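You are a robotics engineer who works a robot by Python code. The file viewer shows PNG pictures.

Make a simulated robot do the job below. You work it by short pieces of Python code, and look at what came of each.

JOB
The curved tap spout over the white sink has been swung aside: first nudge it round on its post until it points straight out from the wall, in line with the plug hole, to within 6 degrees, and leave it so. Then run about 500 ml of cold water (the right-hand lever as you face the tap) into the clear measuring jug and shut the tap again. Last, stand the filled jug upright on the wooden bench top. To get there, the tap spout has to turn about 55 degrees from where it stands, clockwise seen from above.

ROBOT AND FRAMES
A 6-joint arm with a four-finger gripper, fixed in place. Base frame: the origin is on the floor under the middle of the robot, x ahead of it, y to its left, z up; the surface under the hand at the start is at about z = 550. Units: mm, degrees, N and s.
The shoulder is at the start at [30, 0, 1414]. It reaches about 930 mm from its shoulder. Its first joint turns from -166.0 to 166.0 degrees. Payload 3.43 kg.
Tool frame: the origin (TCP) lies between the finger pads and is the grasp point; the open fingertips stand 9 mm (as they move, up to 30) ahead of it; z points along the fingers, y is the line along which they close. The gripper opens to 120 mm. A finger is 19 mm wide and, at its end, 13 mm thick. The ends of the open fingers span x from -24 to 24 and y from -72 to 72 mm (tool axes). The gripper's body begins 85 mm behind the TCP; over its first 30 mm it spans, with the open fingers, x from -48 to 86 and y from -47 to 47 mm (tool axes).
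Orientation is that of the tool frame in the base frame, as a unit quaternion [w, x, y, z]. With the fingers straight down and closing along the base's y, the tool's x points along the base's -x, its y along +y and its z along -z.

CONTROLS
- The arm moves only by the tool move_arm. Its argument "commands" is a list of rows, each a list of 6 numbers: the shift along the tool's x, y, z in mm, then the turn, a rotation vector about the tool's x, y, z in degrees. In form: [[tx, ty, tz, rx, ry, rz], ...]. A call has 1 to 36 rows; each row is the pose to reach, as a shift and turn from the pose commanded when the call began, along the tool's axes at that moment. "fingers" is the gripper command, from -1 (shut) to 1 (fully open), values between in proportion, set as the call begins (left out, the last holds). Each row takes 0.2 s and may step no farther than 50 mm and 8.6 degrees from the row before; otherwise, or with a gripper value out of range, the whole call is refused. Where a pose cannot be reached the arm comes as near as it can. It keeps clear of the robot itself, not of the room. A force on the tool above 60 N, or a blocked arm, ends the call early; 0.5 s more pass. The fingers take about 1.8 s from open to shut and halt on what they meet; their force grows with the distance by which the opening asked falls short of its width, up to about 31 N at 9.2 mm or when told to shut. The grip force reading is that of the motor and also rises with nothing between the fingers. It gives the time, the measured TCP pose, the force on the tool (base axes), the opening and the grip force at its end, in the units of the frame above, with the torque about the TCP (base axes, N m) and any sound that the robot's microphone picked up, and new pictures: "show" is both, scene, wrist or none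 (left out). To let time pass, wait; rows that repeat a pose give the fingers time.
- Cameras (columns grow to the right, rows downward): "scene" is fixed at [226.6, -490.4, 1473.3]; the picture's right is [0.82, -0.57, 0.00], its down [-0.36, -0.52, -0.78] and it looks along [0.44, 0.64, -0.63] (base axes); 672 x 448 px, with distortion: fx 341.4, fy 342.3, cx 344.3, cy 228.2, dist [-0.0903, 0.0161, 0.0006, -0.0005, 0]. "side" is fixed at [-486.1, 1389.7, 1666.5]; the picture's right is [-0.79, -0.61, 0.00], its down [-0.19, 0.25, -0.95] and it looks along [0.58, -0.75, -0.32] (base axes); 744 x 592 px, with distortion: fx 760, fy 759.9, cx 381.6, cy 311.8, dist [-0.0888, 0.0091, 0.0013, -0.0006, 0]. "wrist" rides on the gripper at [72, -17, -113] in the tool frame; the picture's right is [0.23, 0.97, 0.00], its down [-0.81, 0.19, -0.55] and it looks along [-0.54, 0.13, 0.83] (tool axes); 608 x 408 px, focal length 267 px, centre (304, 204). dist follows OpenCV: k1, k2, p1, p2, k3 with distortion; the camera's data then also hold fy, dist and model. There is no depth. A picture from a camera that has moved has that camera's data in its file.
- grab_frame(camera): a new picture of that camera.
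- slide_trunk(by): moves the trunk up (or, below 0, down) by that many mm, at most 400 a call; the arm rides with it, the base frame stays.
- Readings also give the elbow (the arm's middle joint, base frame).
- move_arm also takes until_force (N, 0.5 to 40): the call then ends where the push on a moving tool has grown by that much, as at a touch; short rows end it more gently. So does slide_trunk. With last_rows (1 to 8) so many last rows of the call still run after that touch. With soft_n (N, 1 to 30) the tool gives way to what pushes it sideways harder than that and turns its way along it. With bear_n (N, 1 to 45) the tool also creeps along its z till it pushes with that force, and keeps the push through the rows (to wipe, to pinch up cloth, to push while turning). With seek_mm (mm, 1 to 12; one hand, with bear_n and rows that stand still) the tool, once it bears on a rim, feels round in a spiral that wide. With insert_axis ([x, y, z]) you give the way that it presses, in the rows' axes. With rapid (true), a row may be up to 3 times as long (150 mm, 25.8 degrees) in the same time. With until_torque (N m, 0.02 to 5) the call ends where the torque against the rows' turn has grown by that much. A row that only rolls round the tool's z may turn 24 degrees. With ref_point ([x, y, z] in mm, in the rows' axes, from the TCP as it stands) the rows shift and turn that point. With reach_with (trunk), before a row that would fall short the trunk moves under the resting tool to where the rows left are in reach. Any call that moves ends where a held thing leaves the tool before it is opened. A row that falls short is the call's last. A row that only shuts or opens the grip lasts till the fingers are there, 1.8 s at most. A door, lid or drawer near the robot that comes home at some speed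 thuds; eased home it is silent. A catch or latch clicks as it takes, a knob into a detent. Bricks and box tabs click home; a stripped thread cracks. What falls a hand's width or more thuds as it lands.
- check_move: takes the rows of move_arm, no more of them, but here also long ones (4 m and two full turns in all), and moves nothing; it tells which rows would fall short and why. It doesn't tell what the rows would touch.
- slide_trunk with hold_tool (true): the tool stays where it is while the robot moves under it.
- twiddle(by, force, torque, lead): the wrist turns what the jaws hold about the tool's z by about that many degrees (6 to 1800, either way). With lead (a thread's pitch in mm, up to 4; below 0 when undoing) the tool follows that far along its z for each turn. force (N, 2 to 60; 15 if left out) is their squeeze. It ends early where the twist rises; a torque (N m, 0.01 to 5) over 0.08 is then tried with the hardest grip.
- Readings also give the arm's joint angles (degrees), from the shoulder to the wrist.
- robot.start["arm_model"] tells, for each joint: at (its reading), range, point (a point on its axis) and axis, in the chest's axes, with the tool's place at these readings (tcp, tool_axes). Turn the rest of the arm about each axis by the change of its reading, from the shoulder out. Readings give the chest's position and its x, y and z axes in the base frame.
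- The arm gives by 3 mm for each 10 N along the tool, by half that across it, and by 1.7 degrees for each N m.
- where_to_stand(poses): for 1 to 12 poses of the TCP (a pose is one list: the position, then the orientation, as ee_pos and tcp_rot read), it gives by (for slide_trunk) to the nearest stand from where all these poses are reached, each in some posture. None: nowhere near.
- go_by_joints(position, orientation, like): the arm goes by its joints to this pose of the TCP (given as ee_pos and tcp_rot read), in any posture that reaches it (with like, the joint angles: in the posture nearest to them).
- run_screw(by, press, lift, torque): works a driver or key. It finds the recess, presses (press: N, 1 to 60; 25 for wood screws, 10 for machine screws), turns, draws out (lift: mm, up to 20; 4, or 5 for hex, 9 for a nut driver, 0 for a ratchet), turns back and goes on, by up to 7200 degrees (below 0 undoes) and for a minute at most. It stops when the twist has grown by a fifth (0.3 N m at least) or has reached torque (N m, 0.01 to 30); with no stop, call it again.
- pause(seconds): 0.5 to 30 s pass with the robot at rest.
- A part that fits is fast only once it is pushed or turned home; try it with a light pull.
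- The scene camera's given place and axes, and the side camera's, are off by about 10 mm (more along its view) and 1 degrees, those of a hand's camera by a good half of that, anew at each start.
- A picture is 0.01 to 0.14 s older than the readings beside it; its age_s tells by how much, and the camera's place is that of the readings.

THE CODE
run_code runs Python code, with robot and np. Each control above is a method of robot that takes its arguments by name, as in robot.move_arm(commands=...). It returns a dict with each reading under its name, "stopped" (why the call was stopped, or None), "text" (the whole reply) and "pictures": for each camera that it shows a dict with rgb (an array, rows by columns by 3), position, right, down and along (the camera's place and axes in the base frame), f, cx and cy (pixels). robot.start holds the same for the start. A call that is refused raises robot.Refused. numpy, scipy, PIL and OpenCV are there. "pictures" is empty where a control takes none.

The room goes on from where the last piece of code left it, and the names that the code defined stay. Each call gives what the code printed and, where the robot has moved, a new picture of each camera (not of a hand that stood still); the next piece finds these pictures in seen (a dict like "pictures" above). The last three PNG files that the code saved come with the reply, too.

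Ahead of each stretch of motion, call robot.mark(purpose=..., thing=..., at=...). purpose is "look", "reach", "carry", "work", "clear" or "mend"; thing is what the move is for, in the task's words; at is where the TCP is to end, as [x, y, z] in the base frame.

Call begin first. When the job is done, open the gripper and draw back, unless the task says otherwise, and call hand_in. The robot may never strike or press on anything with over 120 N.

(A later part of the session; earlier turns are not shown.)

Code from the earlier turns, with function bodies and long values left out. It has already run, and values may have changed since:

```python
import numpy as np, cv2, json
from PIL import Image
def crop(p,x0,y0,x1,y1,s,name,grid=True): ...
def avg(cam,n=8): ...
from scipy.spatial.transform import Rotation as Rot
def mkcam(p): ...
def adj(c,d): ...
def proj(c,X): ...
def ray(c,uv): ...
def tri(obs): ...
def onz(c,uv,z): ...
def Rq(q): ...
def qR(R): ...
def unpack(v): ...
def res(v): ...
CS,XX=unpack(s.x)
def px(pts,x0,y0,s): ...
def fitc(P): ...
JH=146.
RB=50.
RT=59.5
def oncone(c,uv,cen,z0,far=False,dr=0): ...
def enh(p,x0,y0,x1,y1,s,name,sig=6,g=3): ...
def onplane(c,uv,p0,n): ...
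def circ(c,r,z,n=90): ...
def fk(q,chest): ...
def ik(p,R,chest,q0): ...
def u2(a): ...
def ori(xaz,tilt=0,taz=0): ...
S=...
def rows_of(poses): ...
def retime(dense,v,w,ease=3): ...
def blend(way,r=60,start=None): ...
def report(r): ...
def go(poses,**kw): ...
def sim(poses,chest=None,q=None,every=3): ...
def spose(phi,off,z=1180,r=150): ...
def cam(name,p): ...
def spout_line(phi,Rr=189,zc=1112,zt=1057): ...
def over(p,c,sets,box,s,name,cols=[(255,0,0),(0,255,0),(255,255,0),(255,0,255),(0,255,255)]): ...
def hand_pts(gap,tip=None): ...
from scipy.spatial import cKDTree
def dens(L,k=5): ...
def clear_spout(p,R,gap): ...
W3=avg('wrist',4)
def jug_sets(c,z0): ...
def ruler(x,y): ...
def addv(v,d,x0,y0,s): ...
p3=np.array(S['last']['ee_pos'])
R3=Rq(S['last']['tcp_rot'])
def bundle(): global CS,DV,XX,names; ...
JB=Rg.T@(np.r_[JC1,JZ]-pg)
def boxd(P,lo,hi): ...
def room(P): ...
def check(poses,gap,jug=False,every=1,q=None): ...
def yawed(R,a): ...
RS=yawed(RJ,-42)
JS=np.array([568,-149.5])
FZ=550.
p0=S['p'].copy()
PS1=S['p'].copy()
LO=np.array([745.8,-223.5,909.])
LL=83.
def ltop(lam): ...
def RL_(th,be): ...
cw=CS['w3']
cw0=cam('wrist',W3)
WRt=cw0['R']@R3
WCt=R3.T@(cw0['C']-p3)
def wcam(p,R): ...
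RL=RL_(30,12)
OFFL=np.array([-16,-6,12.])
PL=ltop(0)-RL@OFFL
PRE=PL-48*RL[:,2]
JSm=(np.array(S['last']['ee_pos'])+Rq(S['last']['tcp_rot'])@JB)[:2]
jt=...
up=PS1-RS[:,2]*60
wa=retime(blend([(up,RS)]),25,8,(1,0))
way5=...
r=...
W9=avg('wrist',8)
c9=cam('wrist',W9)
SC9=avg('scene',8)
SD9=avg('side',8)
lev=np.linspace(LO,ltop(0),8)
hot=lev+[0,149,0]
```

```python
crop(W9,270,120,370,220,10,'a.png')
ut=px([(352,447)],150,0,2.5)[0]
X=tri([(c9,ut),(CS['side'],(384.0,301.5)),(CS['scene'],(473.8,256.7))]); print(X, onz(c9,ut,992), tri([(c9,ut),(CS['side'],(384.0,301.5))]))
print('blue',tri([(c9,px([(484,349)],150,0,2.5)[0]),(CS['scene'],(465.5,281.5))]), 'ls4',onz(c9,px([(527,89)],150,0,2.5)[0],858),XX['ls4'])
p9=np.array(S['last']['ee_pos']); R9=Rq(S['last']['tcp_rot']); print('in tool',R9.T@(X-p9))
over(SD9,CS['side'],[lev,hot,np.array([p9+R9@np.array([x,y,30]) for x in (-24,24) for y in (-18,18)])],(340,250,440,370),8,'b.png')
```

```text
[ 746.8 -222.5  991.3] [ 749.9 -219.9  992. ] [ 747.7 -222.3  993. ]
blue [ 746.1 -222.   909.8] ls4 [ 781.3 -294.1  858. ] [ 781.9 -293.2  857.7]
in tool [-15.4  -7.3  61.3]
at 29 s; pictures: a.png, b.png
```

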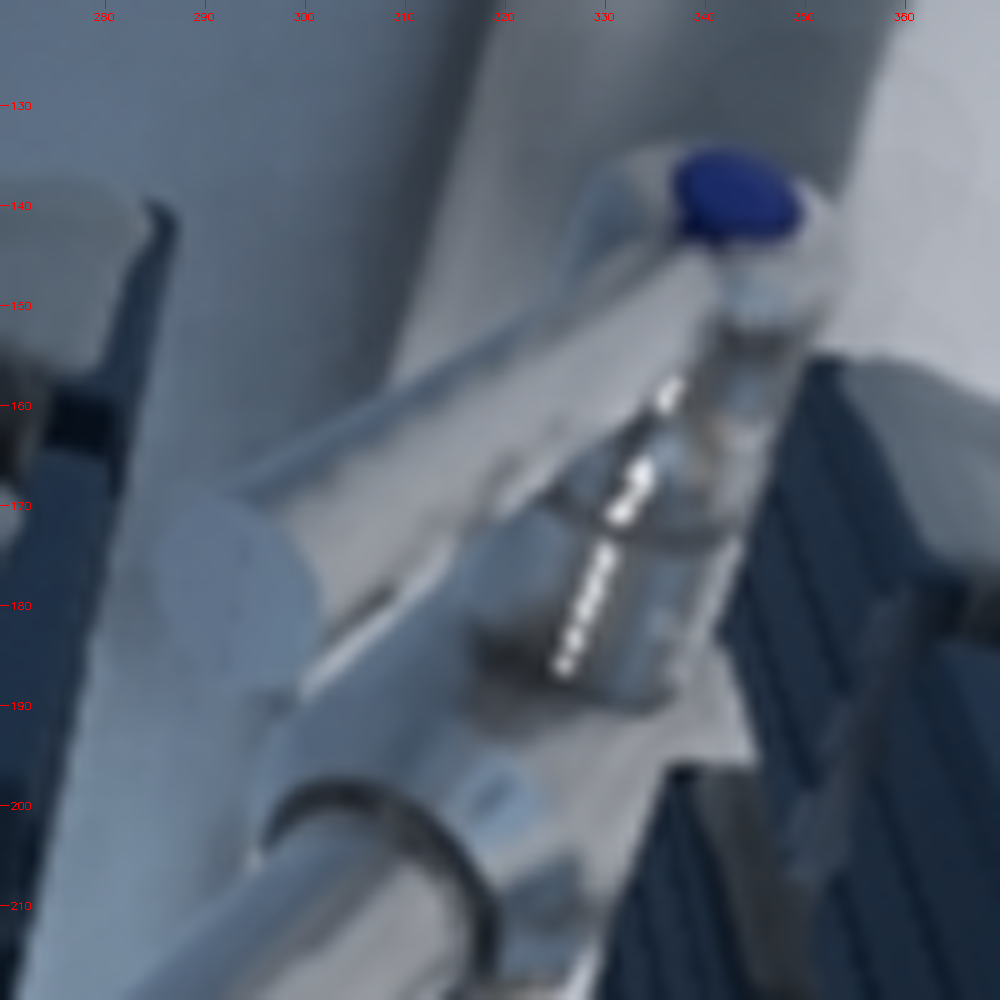

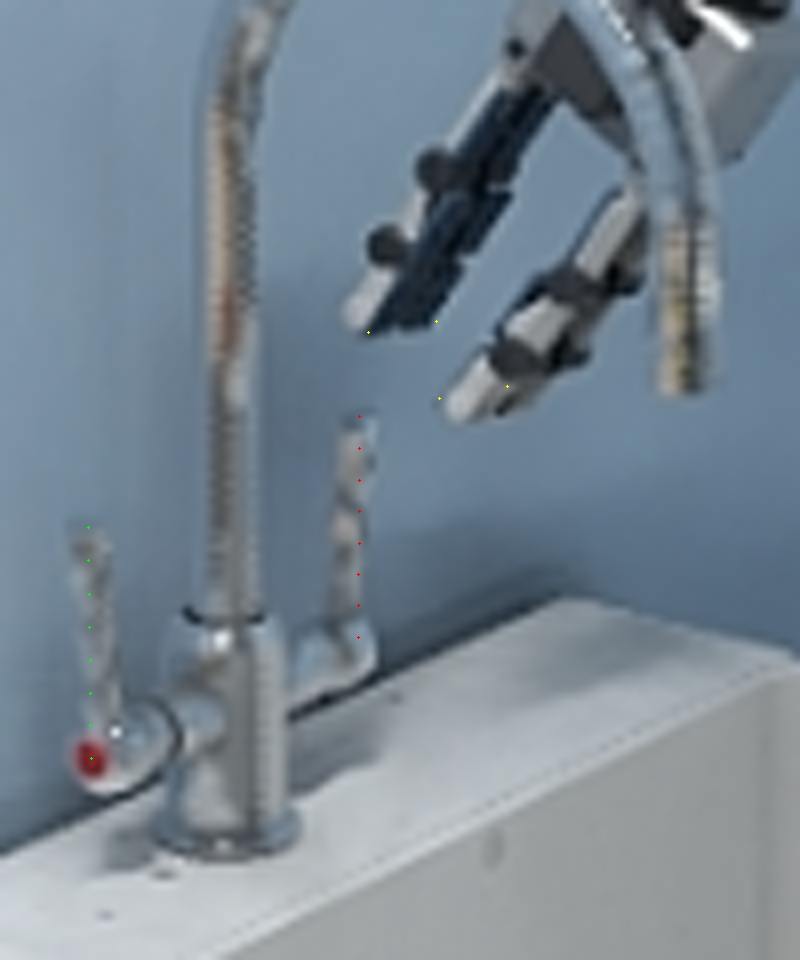

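```python
LO=np.array([746.6,-222.5,909.]); LL=82.7
PL=ltop(0)-RL@OFFL
r=go(retime(blend([(PL,RL)]),16,8,(1,2)))
W10=avg('wrist',8); c10=cam('wrist',W10); SC10=avg('scene',16); SD10=avg('side',8)
crop(W10,250,100,400,300,5,'a.png'); crop(SD10,340,250,440,370,8,'b.png')
f=robot.grab_frame(camera='scene'); print(f['text'],f['taken'])
```

```text
t: 30.5
ee_pos: [736.3, -241.2, 995.1]
tcp_rot: [-0.253, 0.699, -0.66, 0.11]
force: [-0.8, -0.1, 0.6]
torque: [0.03, -0.05, 0.01]
finger_gap: 35.9
gripper_force: 0.0
joint angles: [26.6, 76.1, 0.0, 43.3, 35.5, 44.4, -142.1]
elbow: [343.5, -158.9, 1329.7]
joints allow a turn about the tool's z of: [310.0, -30.0]
trunk travel left (down, up): [-196.0, 244.0]
chest position: [0.0, 0.1, 1283.5]
chest axes: [[1.0, 0.0, 0.0], [0.0, 1.0, -0.0001], [0.0, 0.0001, 1.0]]
cmd [ 737.2 -240.6  996. ] err [-0.9 -0.6 -0.9] [-0.   0.1  0.1]
taken
at 30 s; pictures: scene, wrist, side, a.png, b.png
```

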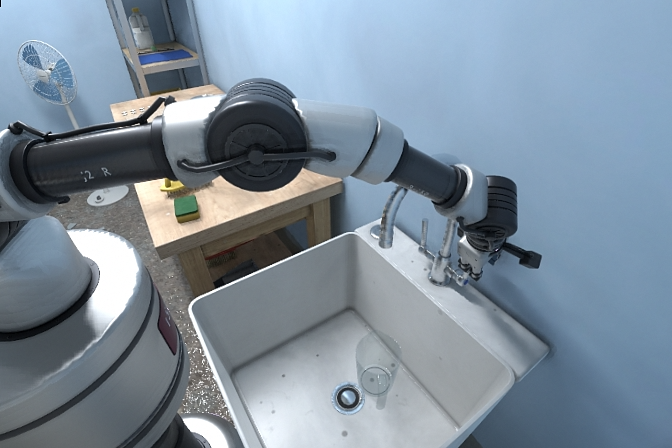

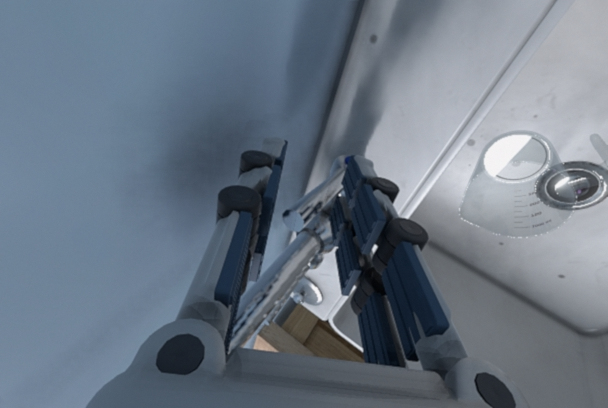

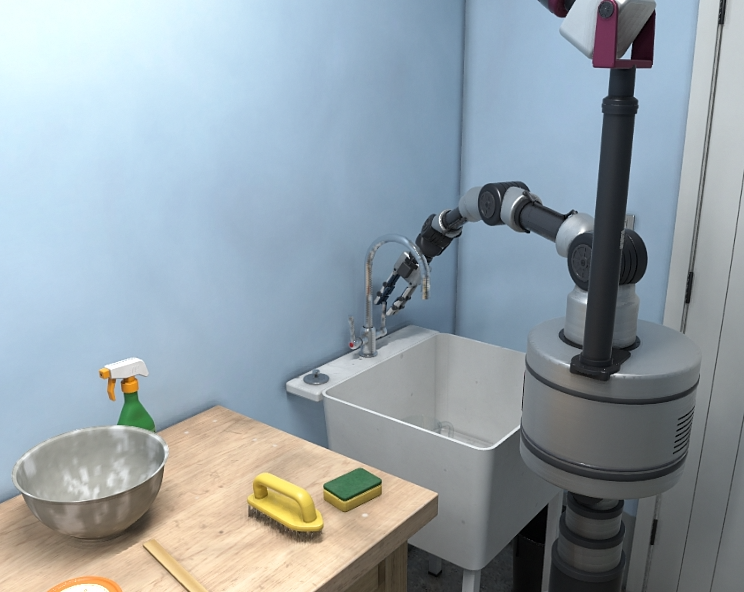

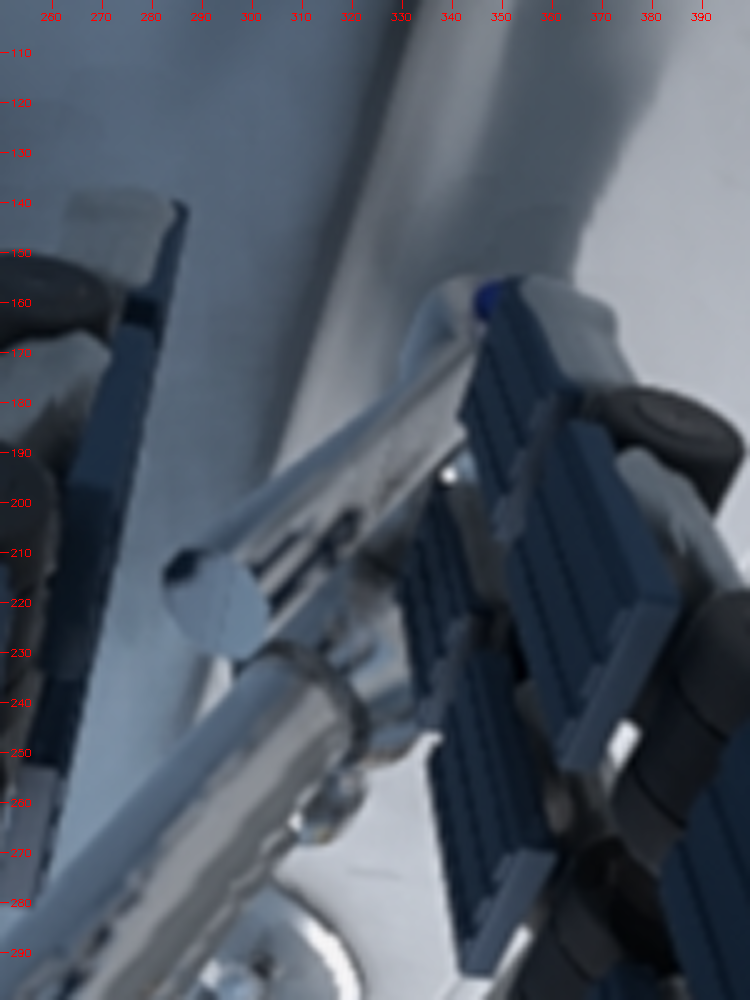

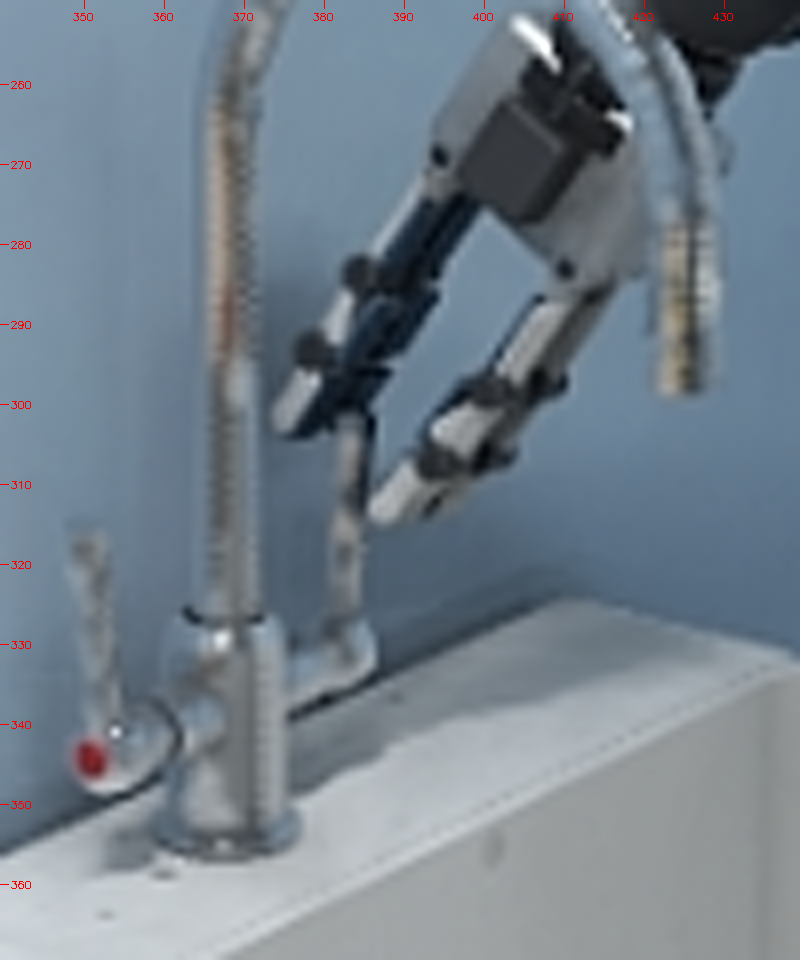

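```python
import time
HV=np.array([3.5,20.8,37.5,53,68,82.2,95.8,108.7,121]); VV=np.arange(9)*125.
def lvl(V,n=50):
    h=np.interp(V,VV,HV); return circ(JSm,RB-2+(RT-RB)*h/JH,FZ+h,n)
def popen(lam): return ltop(lam)-RL@np.array([-16,-11.5,12])
LOG=[]
def snap(r=None):
    d=dict(t=S['last']['t'])
    for c in ('scene','wrist'): d[c]=robot.grab_frame(camera=c)['pictures'][c]
    LOG.append(d); return d
def sheet(ds,name='a.png',ref=True):
    rows=[[],[],[]]
    for d in ds:
        s=d['scene']['rgb'][315:415,335:425]; b=SC10['rgb'][315:415,335:425]
        rows[0].append(cv2.resize(s,None,fx=4,fy=4,interpolation=cv2.INTER_CUBIC))
        df=np.clip(128+4*(s.astype(float)-b),0,255).astype(np.uint8); rows[1].append(cv2.resize(df,None,fx=4,fy=4,interpolation=cv2.INTER_CUBIC))
        rows[2].append(cv2.resize(d['wrist']['rgb'][105:245,430:556],(360,400),interpolation=cv2.INTER_CUBIC))
    Image.fromarray(np.vstack([np.hstack(r) for r in rows])).save(name)
way6=retime([(S['p'],RL)]+[(popen(l),RL) for l in np.linspace(0,18,19)],5,8,1); print(len(way6))
robot.mark(purpose='work',thing='cold water lever',at=[float(v) for v in way6[-1][0]])
r=go(way6,until_force=20,show='both')
LOG.append(dict(t=r['t'],**r['pictures']))
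r=robot.pause(seconds=0.5); report(r); snap()
sheet(LOG)
```

```text
8
t: 32.5
ee_pos: [707.7, -241.3, 990.7]
tcp_rot: [-0.256, 0.697, -0.661, 0.111]
force: [3.9, 0.3, 4.1]
torque: [0.06, -0.07, -0.06]
finger_gap: 36.9
gripper_force: 3.1
joint angles: [27.8, 70.3, 0.0, 56.9, 41.7, 38.6, -150.9]
elbow: [334.0, -160.1, 1365.4]
joints allow a turn about the tool's z of: [320.0, -20.0]
trunk travel left (down, up): [-196.0, 244.0]
chest position: [0.1, 0.2, 1283.5]
chest axes: [[1.0, 0.0, 0.0], [0.0, 1.0, -0.0001], [0.0, 0.0001, 1.0]]
cmd [ 706.9 -240.6  989.2] err [ 0.8 -0.7  1.5] [ 0.2 -0.2 -0.2]
t: 33.3
ee_pos: [707.6, -241.3, 990.7]
tcp_rot: [-0.256, 0.697, -0.661, 0.111]
force: [3.9, 0.1, 4.8]
mean force: [3.55, 0.32, 4.06]
torque: [0.06, -0.04, -0.07]
finger_gap: 36.9
gripper_force: 2.9
joint angles: [27.8, 70.4, 0.0, 56.9, 41.7, 38.6, -150.9]
elbow: [334.0, -160.1, 1365.4]
trunk travel left (down, up): [-196.0, 244.0]
chest position: [0.1, 0.2, 1283.5]
chest axes: [[1.0, 0.0, 0.0], [0.0, 1.0, -0.0002], [0.0, 0.0002, 1.0]]
at 34 s; pictures: scene, wrist, side, a.png
```

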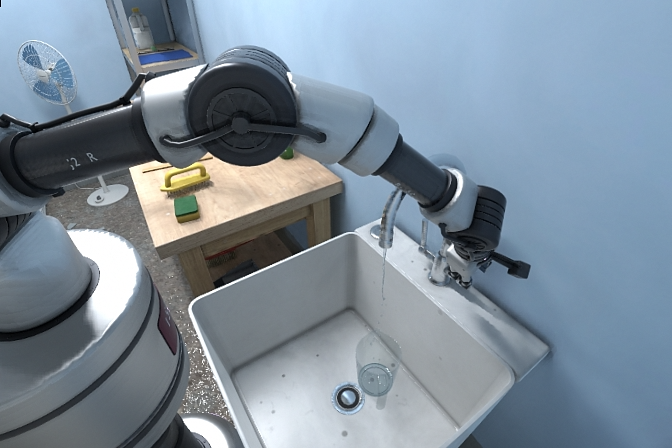

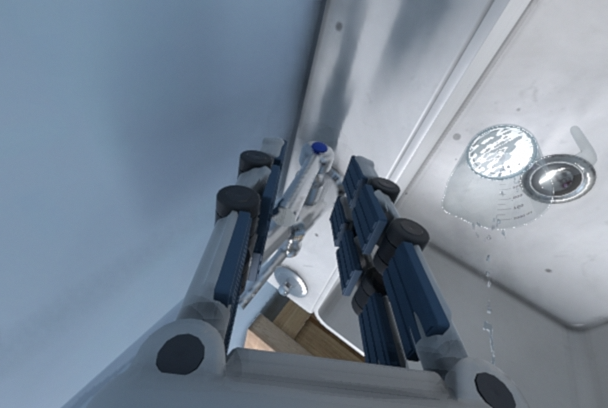

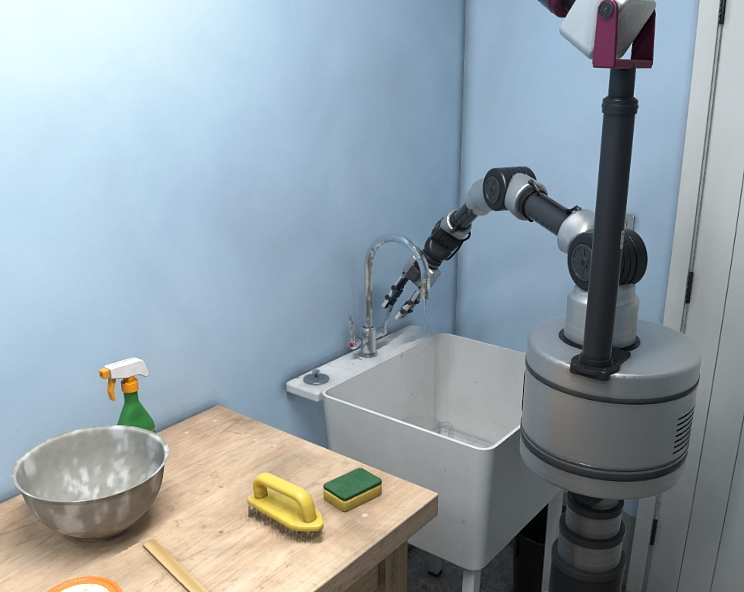

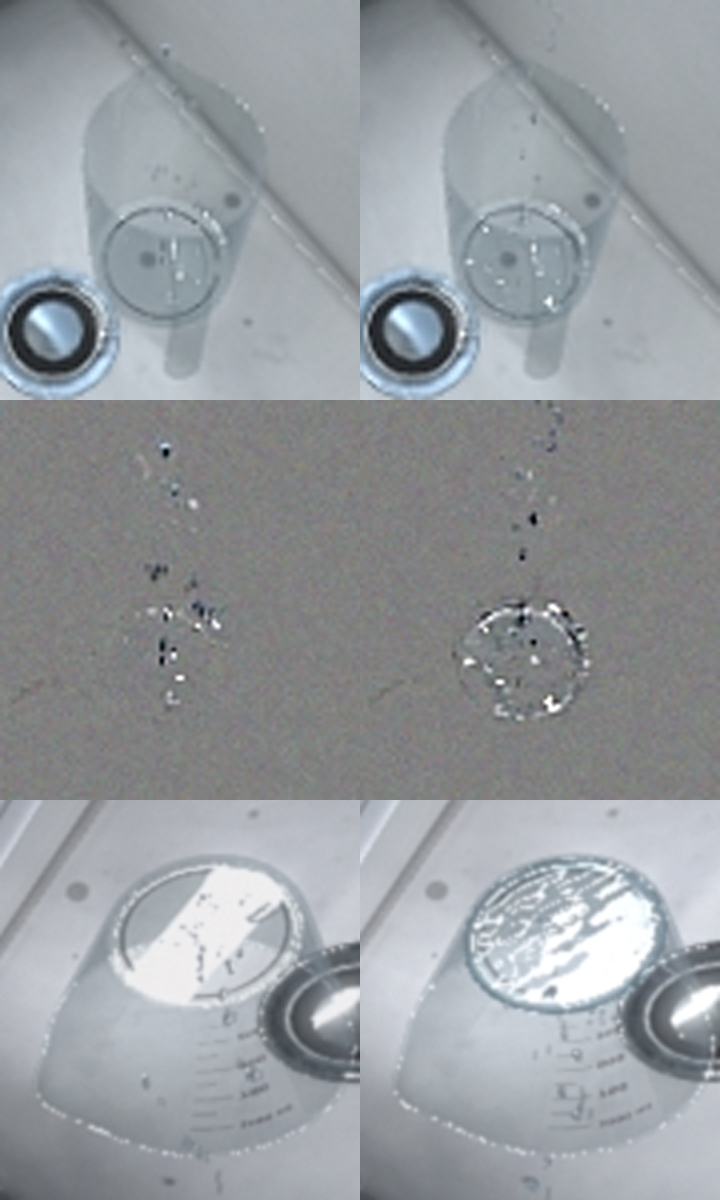

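```python
r=robot.pause(seconds=1.5); S['last']=r; print(r['t']); d=snap()
def wsheet(ds,name='a.png',Vs=(125,250,375,500),s=7):
    ims=[]
    for d in ds:
        c=cam('wrist',d['wrist']); x0,y0,x1,y1=435,115,560,240
        im=cv2.resize(np.ascontiguousarray(d['wrist']['rgb'][y0:y1,x0:x1]),None,fx=s,fy=s,interpolation=cv2.INTER_CUBIC)
        for k,V in enumerate(Vs):
            for u in proj(c,lvl(V,40)): cv2.circle(im,(int(round((u[0]-x0+.5)*s)),int(round((u[1]-y0+.5)*s))),1,[(255,0,0),(0,160,0),(255,160,0),(255,0,255)][k%4],-1)
        for u in proj(c,circ(JSm,RT-1,FZ+JH,40)): cv2.circle(im,(int(round((u[0]-x0+.5)*s)),int(round((u[1]-y0+.5)*s))),1,(0,0,255),-1)
        cv2.putText(im,'t=%.1f'%d['t'],(10,25),0,0.8,(255,0,0),2); ims.append(im)
    Image.fromarray(np.hstack(ims)).save(name)
wsheet(LOG[-2:]); sheet(LOG[-2:],'b.png')
```

```text
38.0
at 39 s; pictures: scene, wrist, side, a.png, b.png
```

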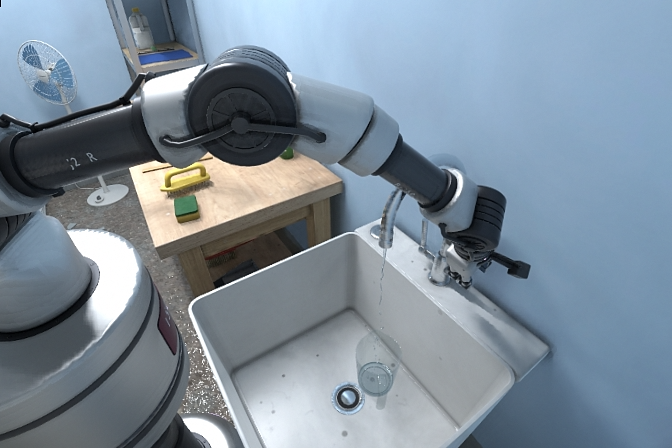

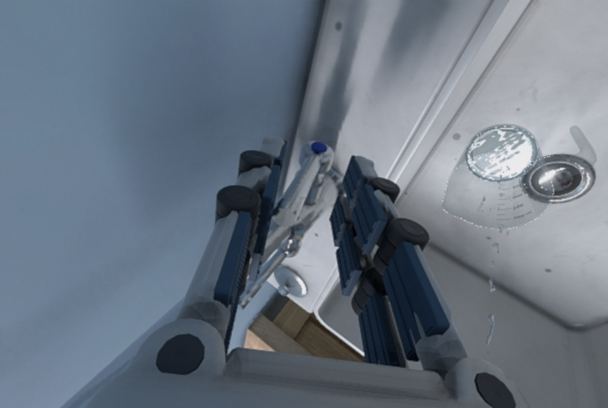

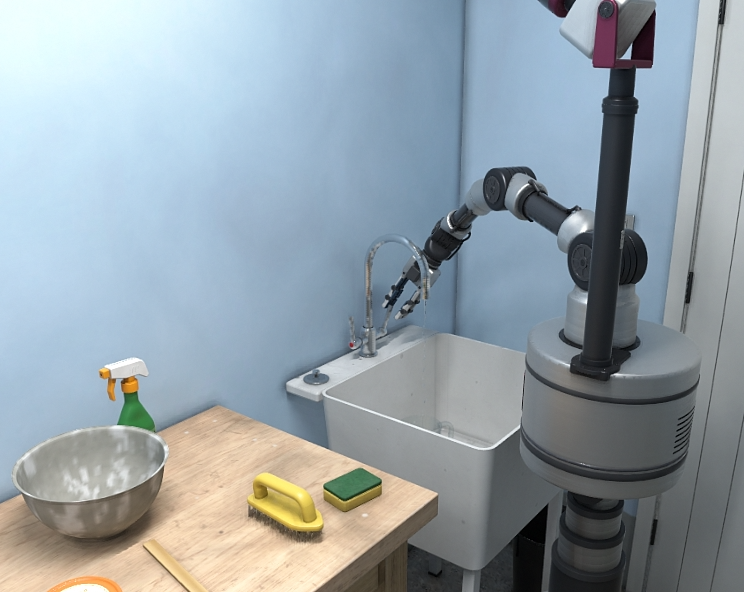

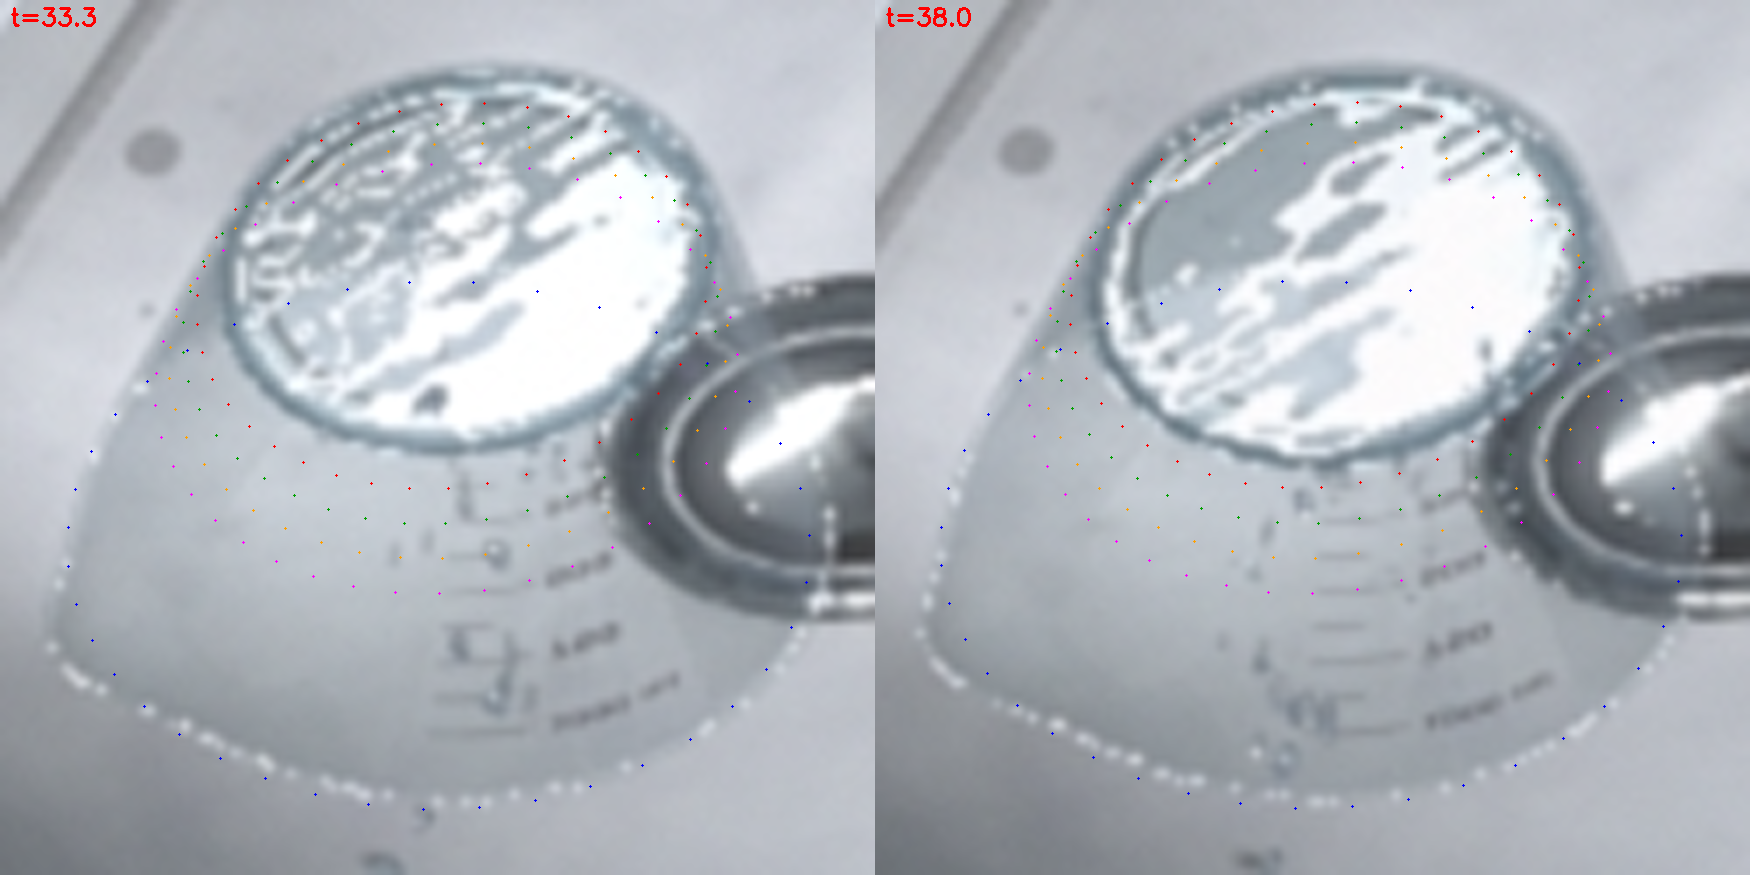

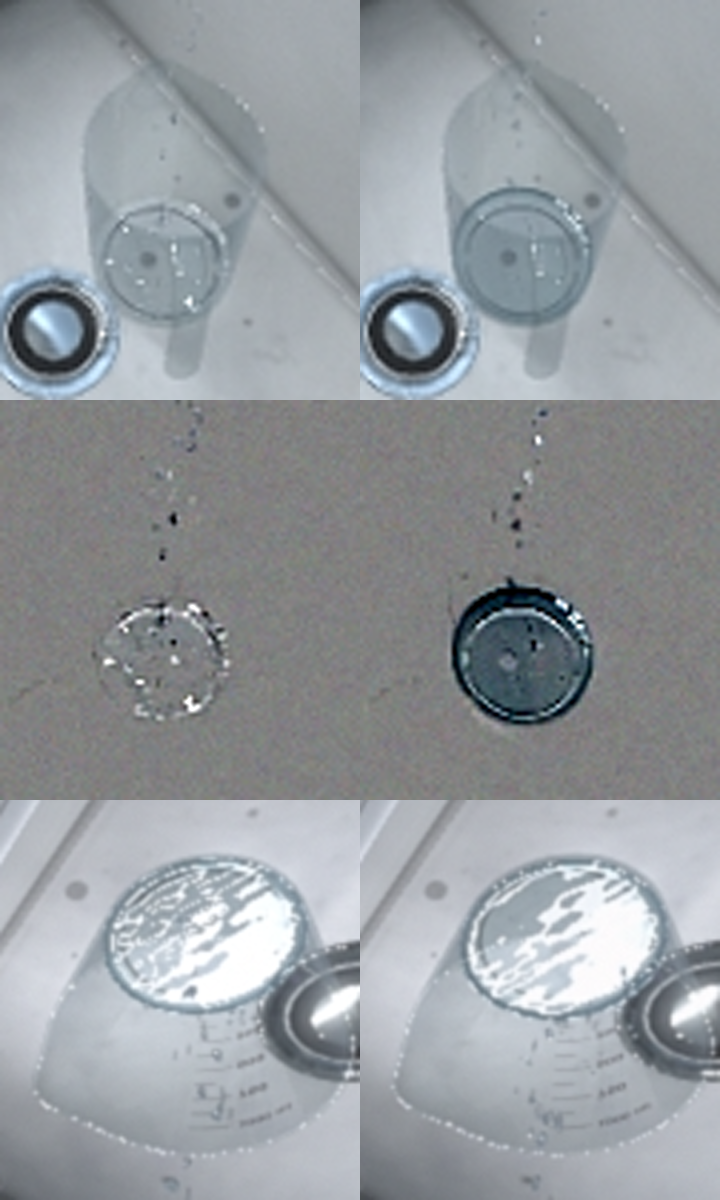

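```python
from scipy.ndimage import map_coordinates
def profile(p,c,az,ch=0):
    hs=np.arange(0,100,0.5); a=np.radians(az); im=p['rgb'][:,:,ch].astype(float); out=[]
    for h in hs:
        rr=RB-2+(RT-RB)*h/JH
        u=proj(c,np.c_[JSm[0]+rr*np.cos(a),JSm[1]+rr*np.sin(a),np.full(len(a),FZ+h)])
        out.append(np.median(map_coordinates(im,[u[:,1],u[:,0]],order=1)))
    return hs,np.array(out)
def edge(hs,pr):
    bg=np.median(pr[-24:]); low=np.where(pr<bg-16)[0]
    if len(low)==0: return 0.
    i=low[-1]; j=max(0,i-14); m=pr[j:i+1].min(); b=np.median(pr[min(i+8,len(pr)-4):min(i+20,len(pr))]); th=(m+b)/2
    k=j+np.argmin(pr[j:i+1])
    while k<len(pr)-1 and pr[k]<th: k+=1
    return hs[k]
def level(d):
    hw=edge(*profile(d['wrist'],cam('wrist',d['wrist']),np.arange(85,126,2.)))
    hs,a=profile(d['scene'],CS['scene'],np.arange(15,76,3.)); _,b=profile(SC10,CS['scene'],np.arange(15,76,3.))
    h2=edge(hs,a-b)
    return np.interp(hw,HV,VV),np.interp(h2,HV,VV)
way7=retime([(S['p'],RL)]+[(popen(l),RL) for l in np.linspace(19,30,12)],5,8,1)
robot.mark(purpose='work',thing='cold water lever',at=[float(v) for v in way7[-1][0]])
r=go(way7,until_force=20,show='both'); LOG.append(dict(t=r['t'],**r['pictures']))
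r=robot.pause(seconds=1.5); S['last']=r; snap()
for d in LOG: print(d['t'],np.round(level(d)))
wsheet(LOG[-2:])
```

```text
t: 40.5
ee_pos: [692.8, -241.3, 984.0]
tcp_rot: [-0.256, 0.697, -0.66, 0.111]
force: [2.0, 0.8, 3.3]
torque: [0.07, -0.09, -0.06]
finger_gap: 36.9
gripper_force: 2.7
joint angles: [28.5, 68.7, 0.0, 62.2, 45.1, 36.4, -155.8]
elbow: [332.6, -165.4, 1378.9]
joints allow a turn about the tool's z of: [320.0, -10.0]
trunk travel left (down, up): [-196.0, 244.0]
chest position: [-0.1, 0.2, 1283.5]
chest axes: [[1.0, 0.0, 0.0001], [0.0, 1.0, -0.0001], [-0.0001, 0.0001, 1.0]]
cmd [ 691.1 -240.6  982.2] err [ 1.7 -0.7  1.8] [ 0.2 -0.2 -0.1]
32.5 [0. 0.]
33.3 [0. 0.]
38.0 [47. 61.]
40.5 [94. 90.]
42.3 [126. 138.]
at 42 s; pictures: scene, wrist, side, a.png
```

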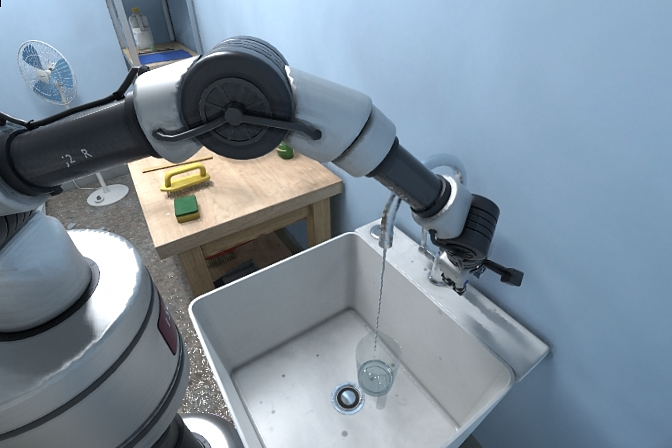

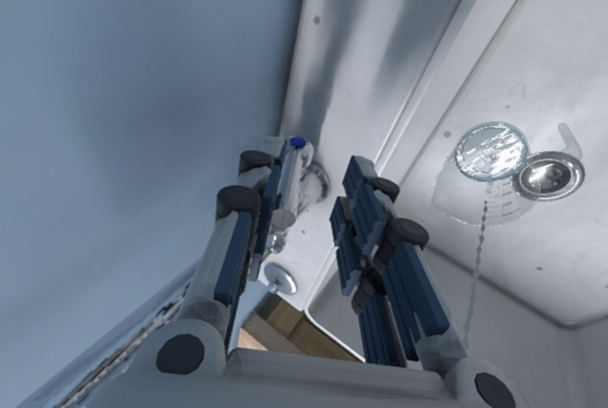

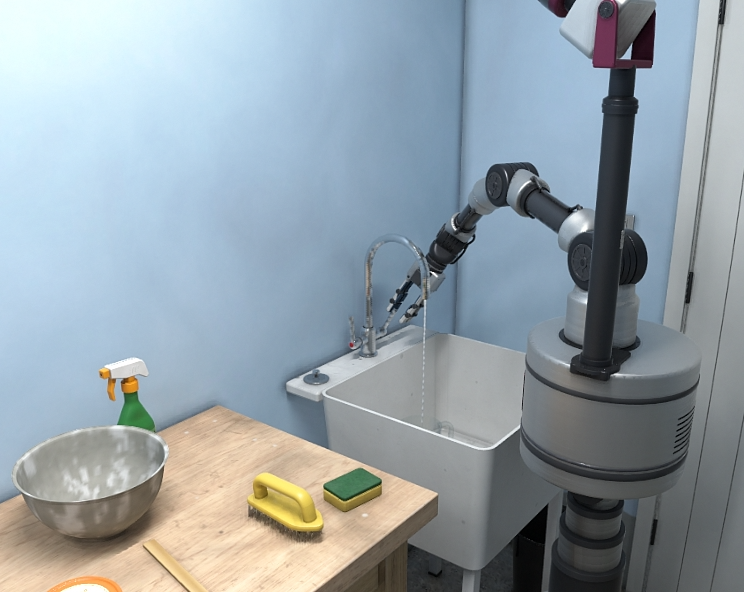

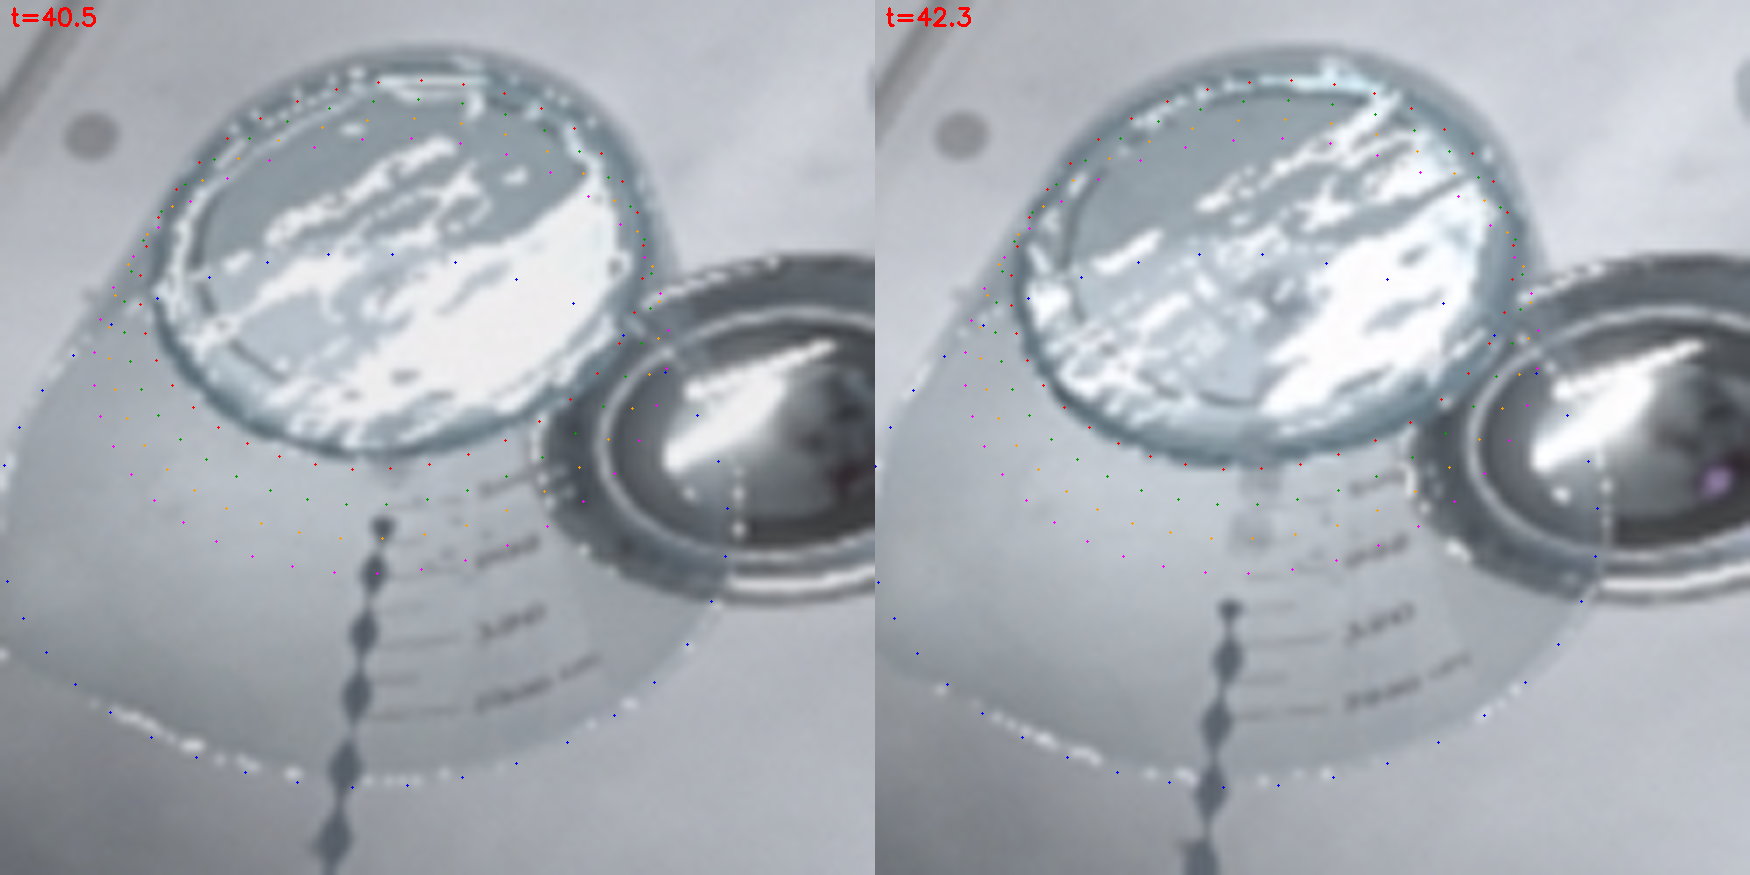

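```python
def pclose(lam):
    dl=np.radians(30-lam); return ltop(lam)-RL@np.array([-16,18-18*np.tan(dl)-6.7/np.cos(dl),12])
way8=retime([(S['p'],RL)]+[(pclose(l),RL) for l in np.linspace(28,-6,35)],5,8,(0,1)); print(len(way8),way8[-1][0],pclose(0))
TS=[]
def watch(stop,tmax):
    while True:
        r=robot.pause(seconds=0.5); S['last']=r; d=snap(); v=level(d); TS.append((r['t'],*v)); print(r['t'],np.round(v))
        if np.mean(v)>stop or r['t']>tmax: break
watch(270,52)
T=np.array(TS); print(np.polyfit(T[:,0],T[:,1],1),np.polyfit(T[:,0],T[:,2],1))
wsheet(LOG[-1:])
```

```text
13 [ 748.1 -240.6  996.9] [ 742.3 -240.6  998.9]
42.8 [134. 156.]
43.5 [149. 153.]
44.0 [160. 160.]
44.5 [175. 175.]
45.0 [175. 190.]
45.5 [190. 198.]
46.0 [198. 209.]
46.5 [216. 216.]
47.0 [220. 220.]
47.5 [250. 235.]
48.7 [266. 246.]
49.2 [286. 270.]
[  23.4 -870.5] [  18.3 -637.9]
at 50 s; pictures: scene, wrist, side, a.png
```

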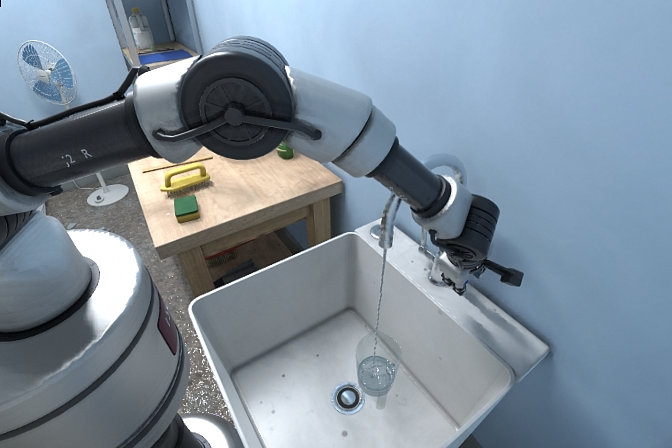

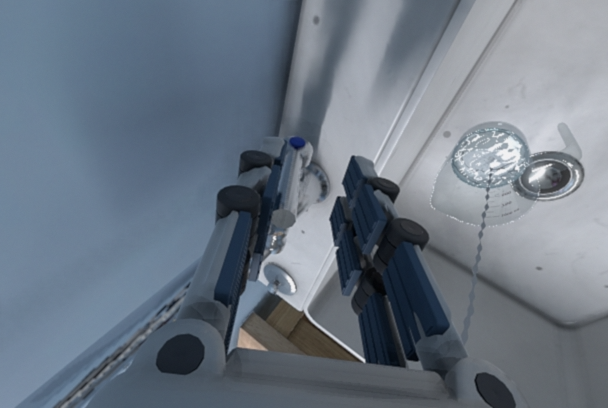

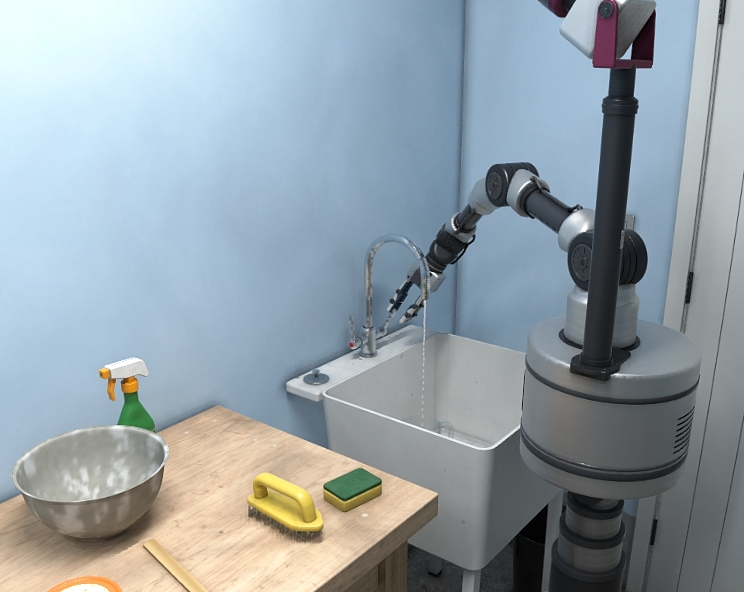

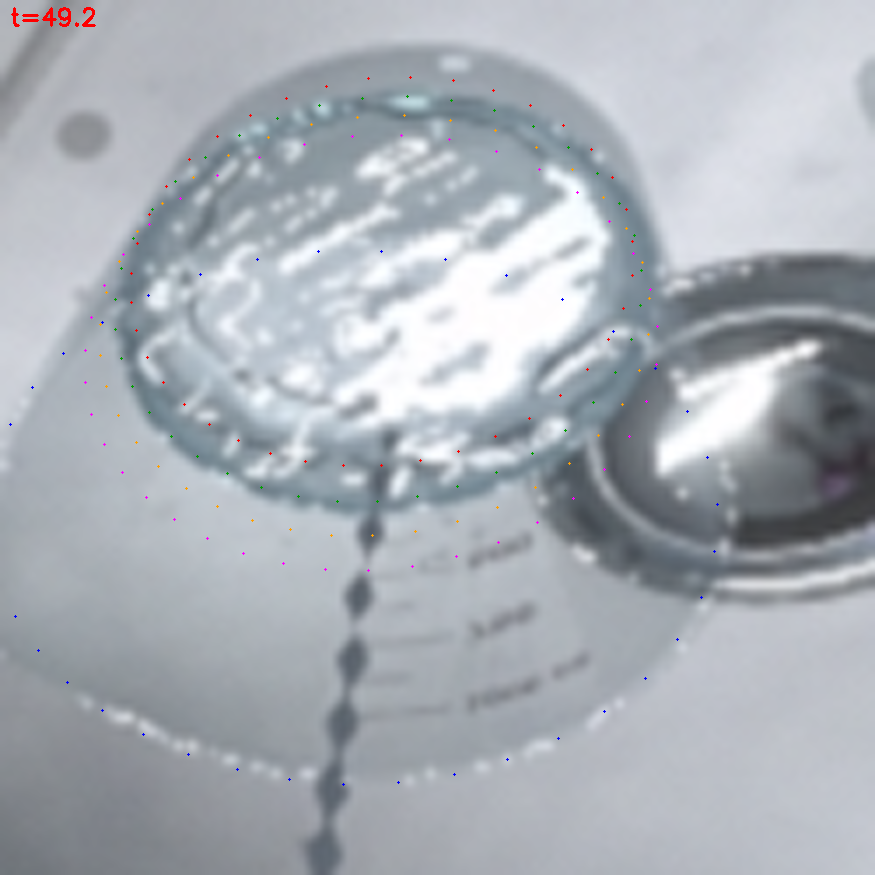

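```python
while True:
    r=robot.pause(seconds=0.5); S['last']=r; d=snap(); v=level(d); TS.append((r['t'],*v)); print(r['t'],np.round(v))
    T=np.array(TS); m=T[:,1:].mean(1); k=np.polyfit(T[:,0],m,1); e=np.abs(np.polyval(k,T[:,0])-m); k=np.polyfit(T[e<30,0],m[e<30],1)
    tc=min((464-k[1])/k[0],59.5)
    if tc-r['t']<1.3: break
if tc-r['t']>0.55: r=robot.pause(seconds=float(max(0.5,tc-r['t']-0.2)))
tclose=r['t']
robot.mark(purpose='work',thing='cold water lever',at=[float(v) for v in pclose(0)])
r=go(way8,until_force=18)
print('fit',k,'tc',tc,'closed from',tclose)
d=snap(); print(np.round(level(d)))
wsheet(LOG[-2:],Vs=(375,500,625))
```

```text
50.3 [306. 290.]
51.1 [323. 315.]
51.8 [335. 323.]
53.0 [355. 351.]
53.5 [375. 367.]
54.0 [375. 383.]
54.5 [396. 379.]
55.0 [400. 392.]
55.5 [412. 408.]
56.0 [425. 433.]
56.5 [421. 438.]
57.0 [446. 446.]
t: 60.8
ee_pos: [743.1, -241.1, 997.5]
tcp_rot: [-0.251, 0.701, -0.66, 0.106]
force: [-10.8, -0.1, 5.1]
torque: [0.09, 0.35, 0.21]
finger_gap: 37.2
gripper_force: 2.8
joint angles: [26.3, 79.0, 0.0, 36.5, 32.8, 48.2, -138.5]
elbow: [344.9, -156.8, 1315.4]
joints allow a turn about the tool's z of: [310.0, -30.0]
trunk travel left (down, up): [-196.0, 244.0]
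chest position: [-1.7, 0.7, 1283.8]
chest axes: [[1.0, 0.0, 0.0014], [0.0, 1.0, -0.0001], [-0.0014, 0.0001, 1.0]]
cmd [ 748.1 -240.6  996.9] err [-5.  -0.5  0.6] [0.1 0.6 0.3]
fit [  21.6 -787.8] tc 57.97026298437169 closed from 57.8
[535. 496.]
at 61 s; pictures: scene, wrist, side, a.png
```

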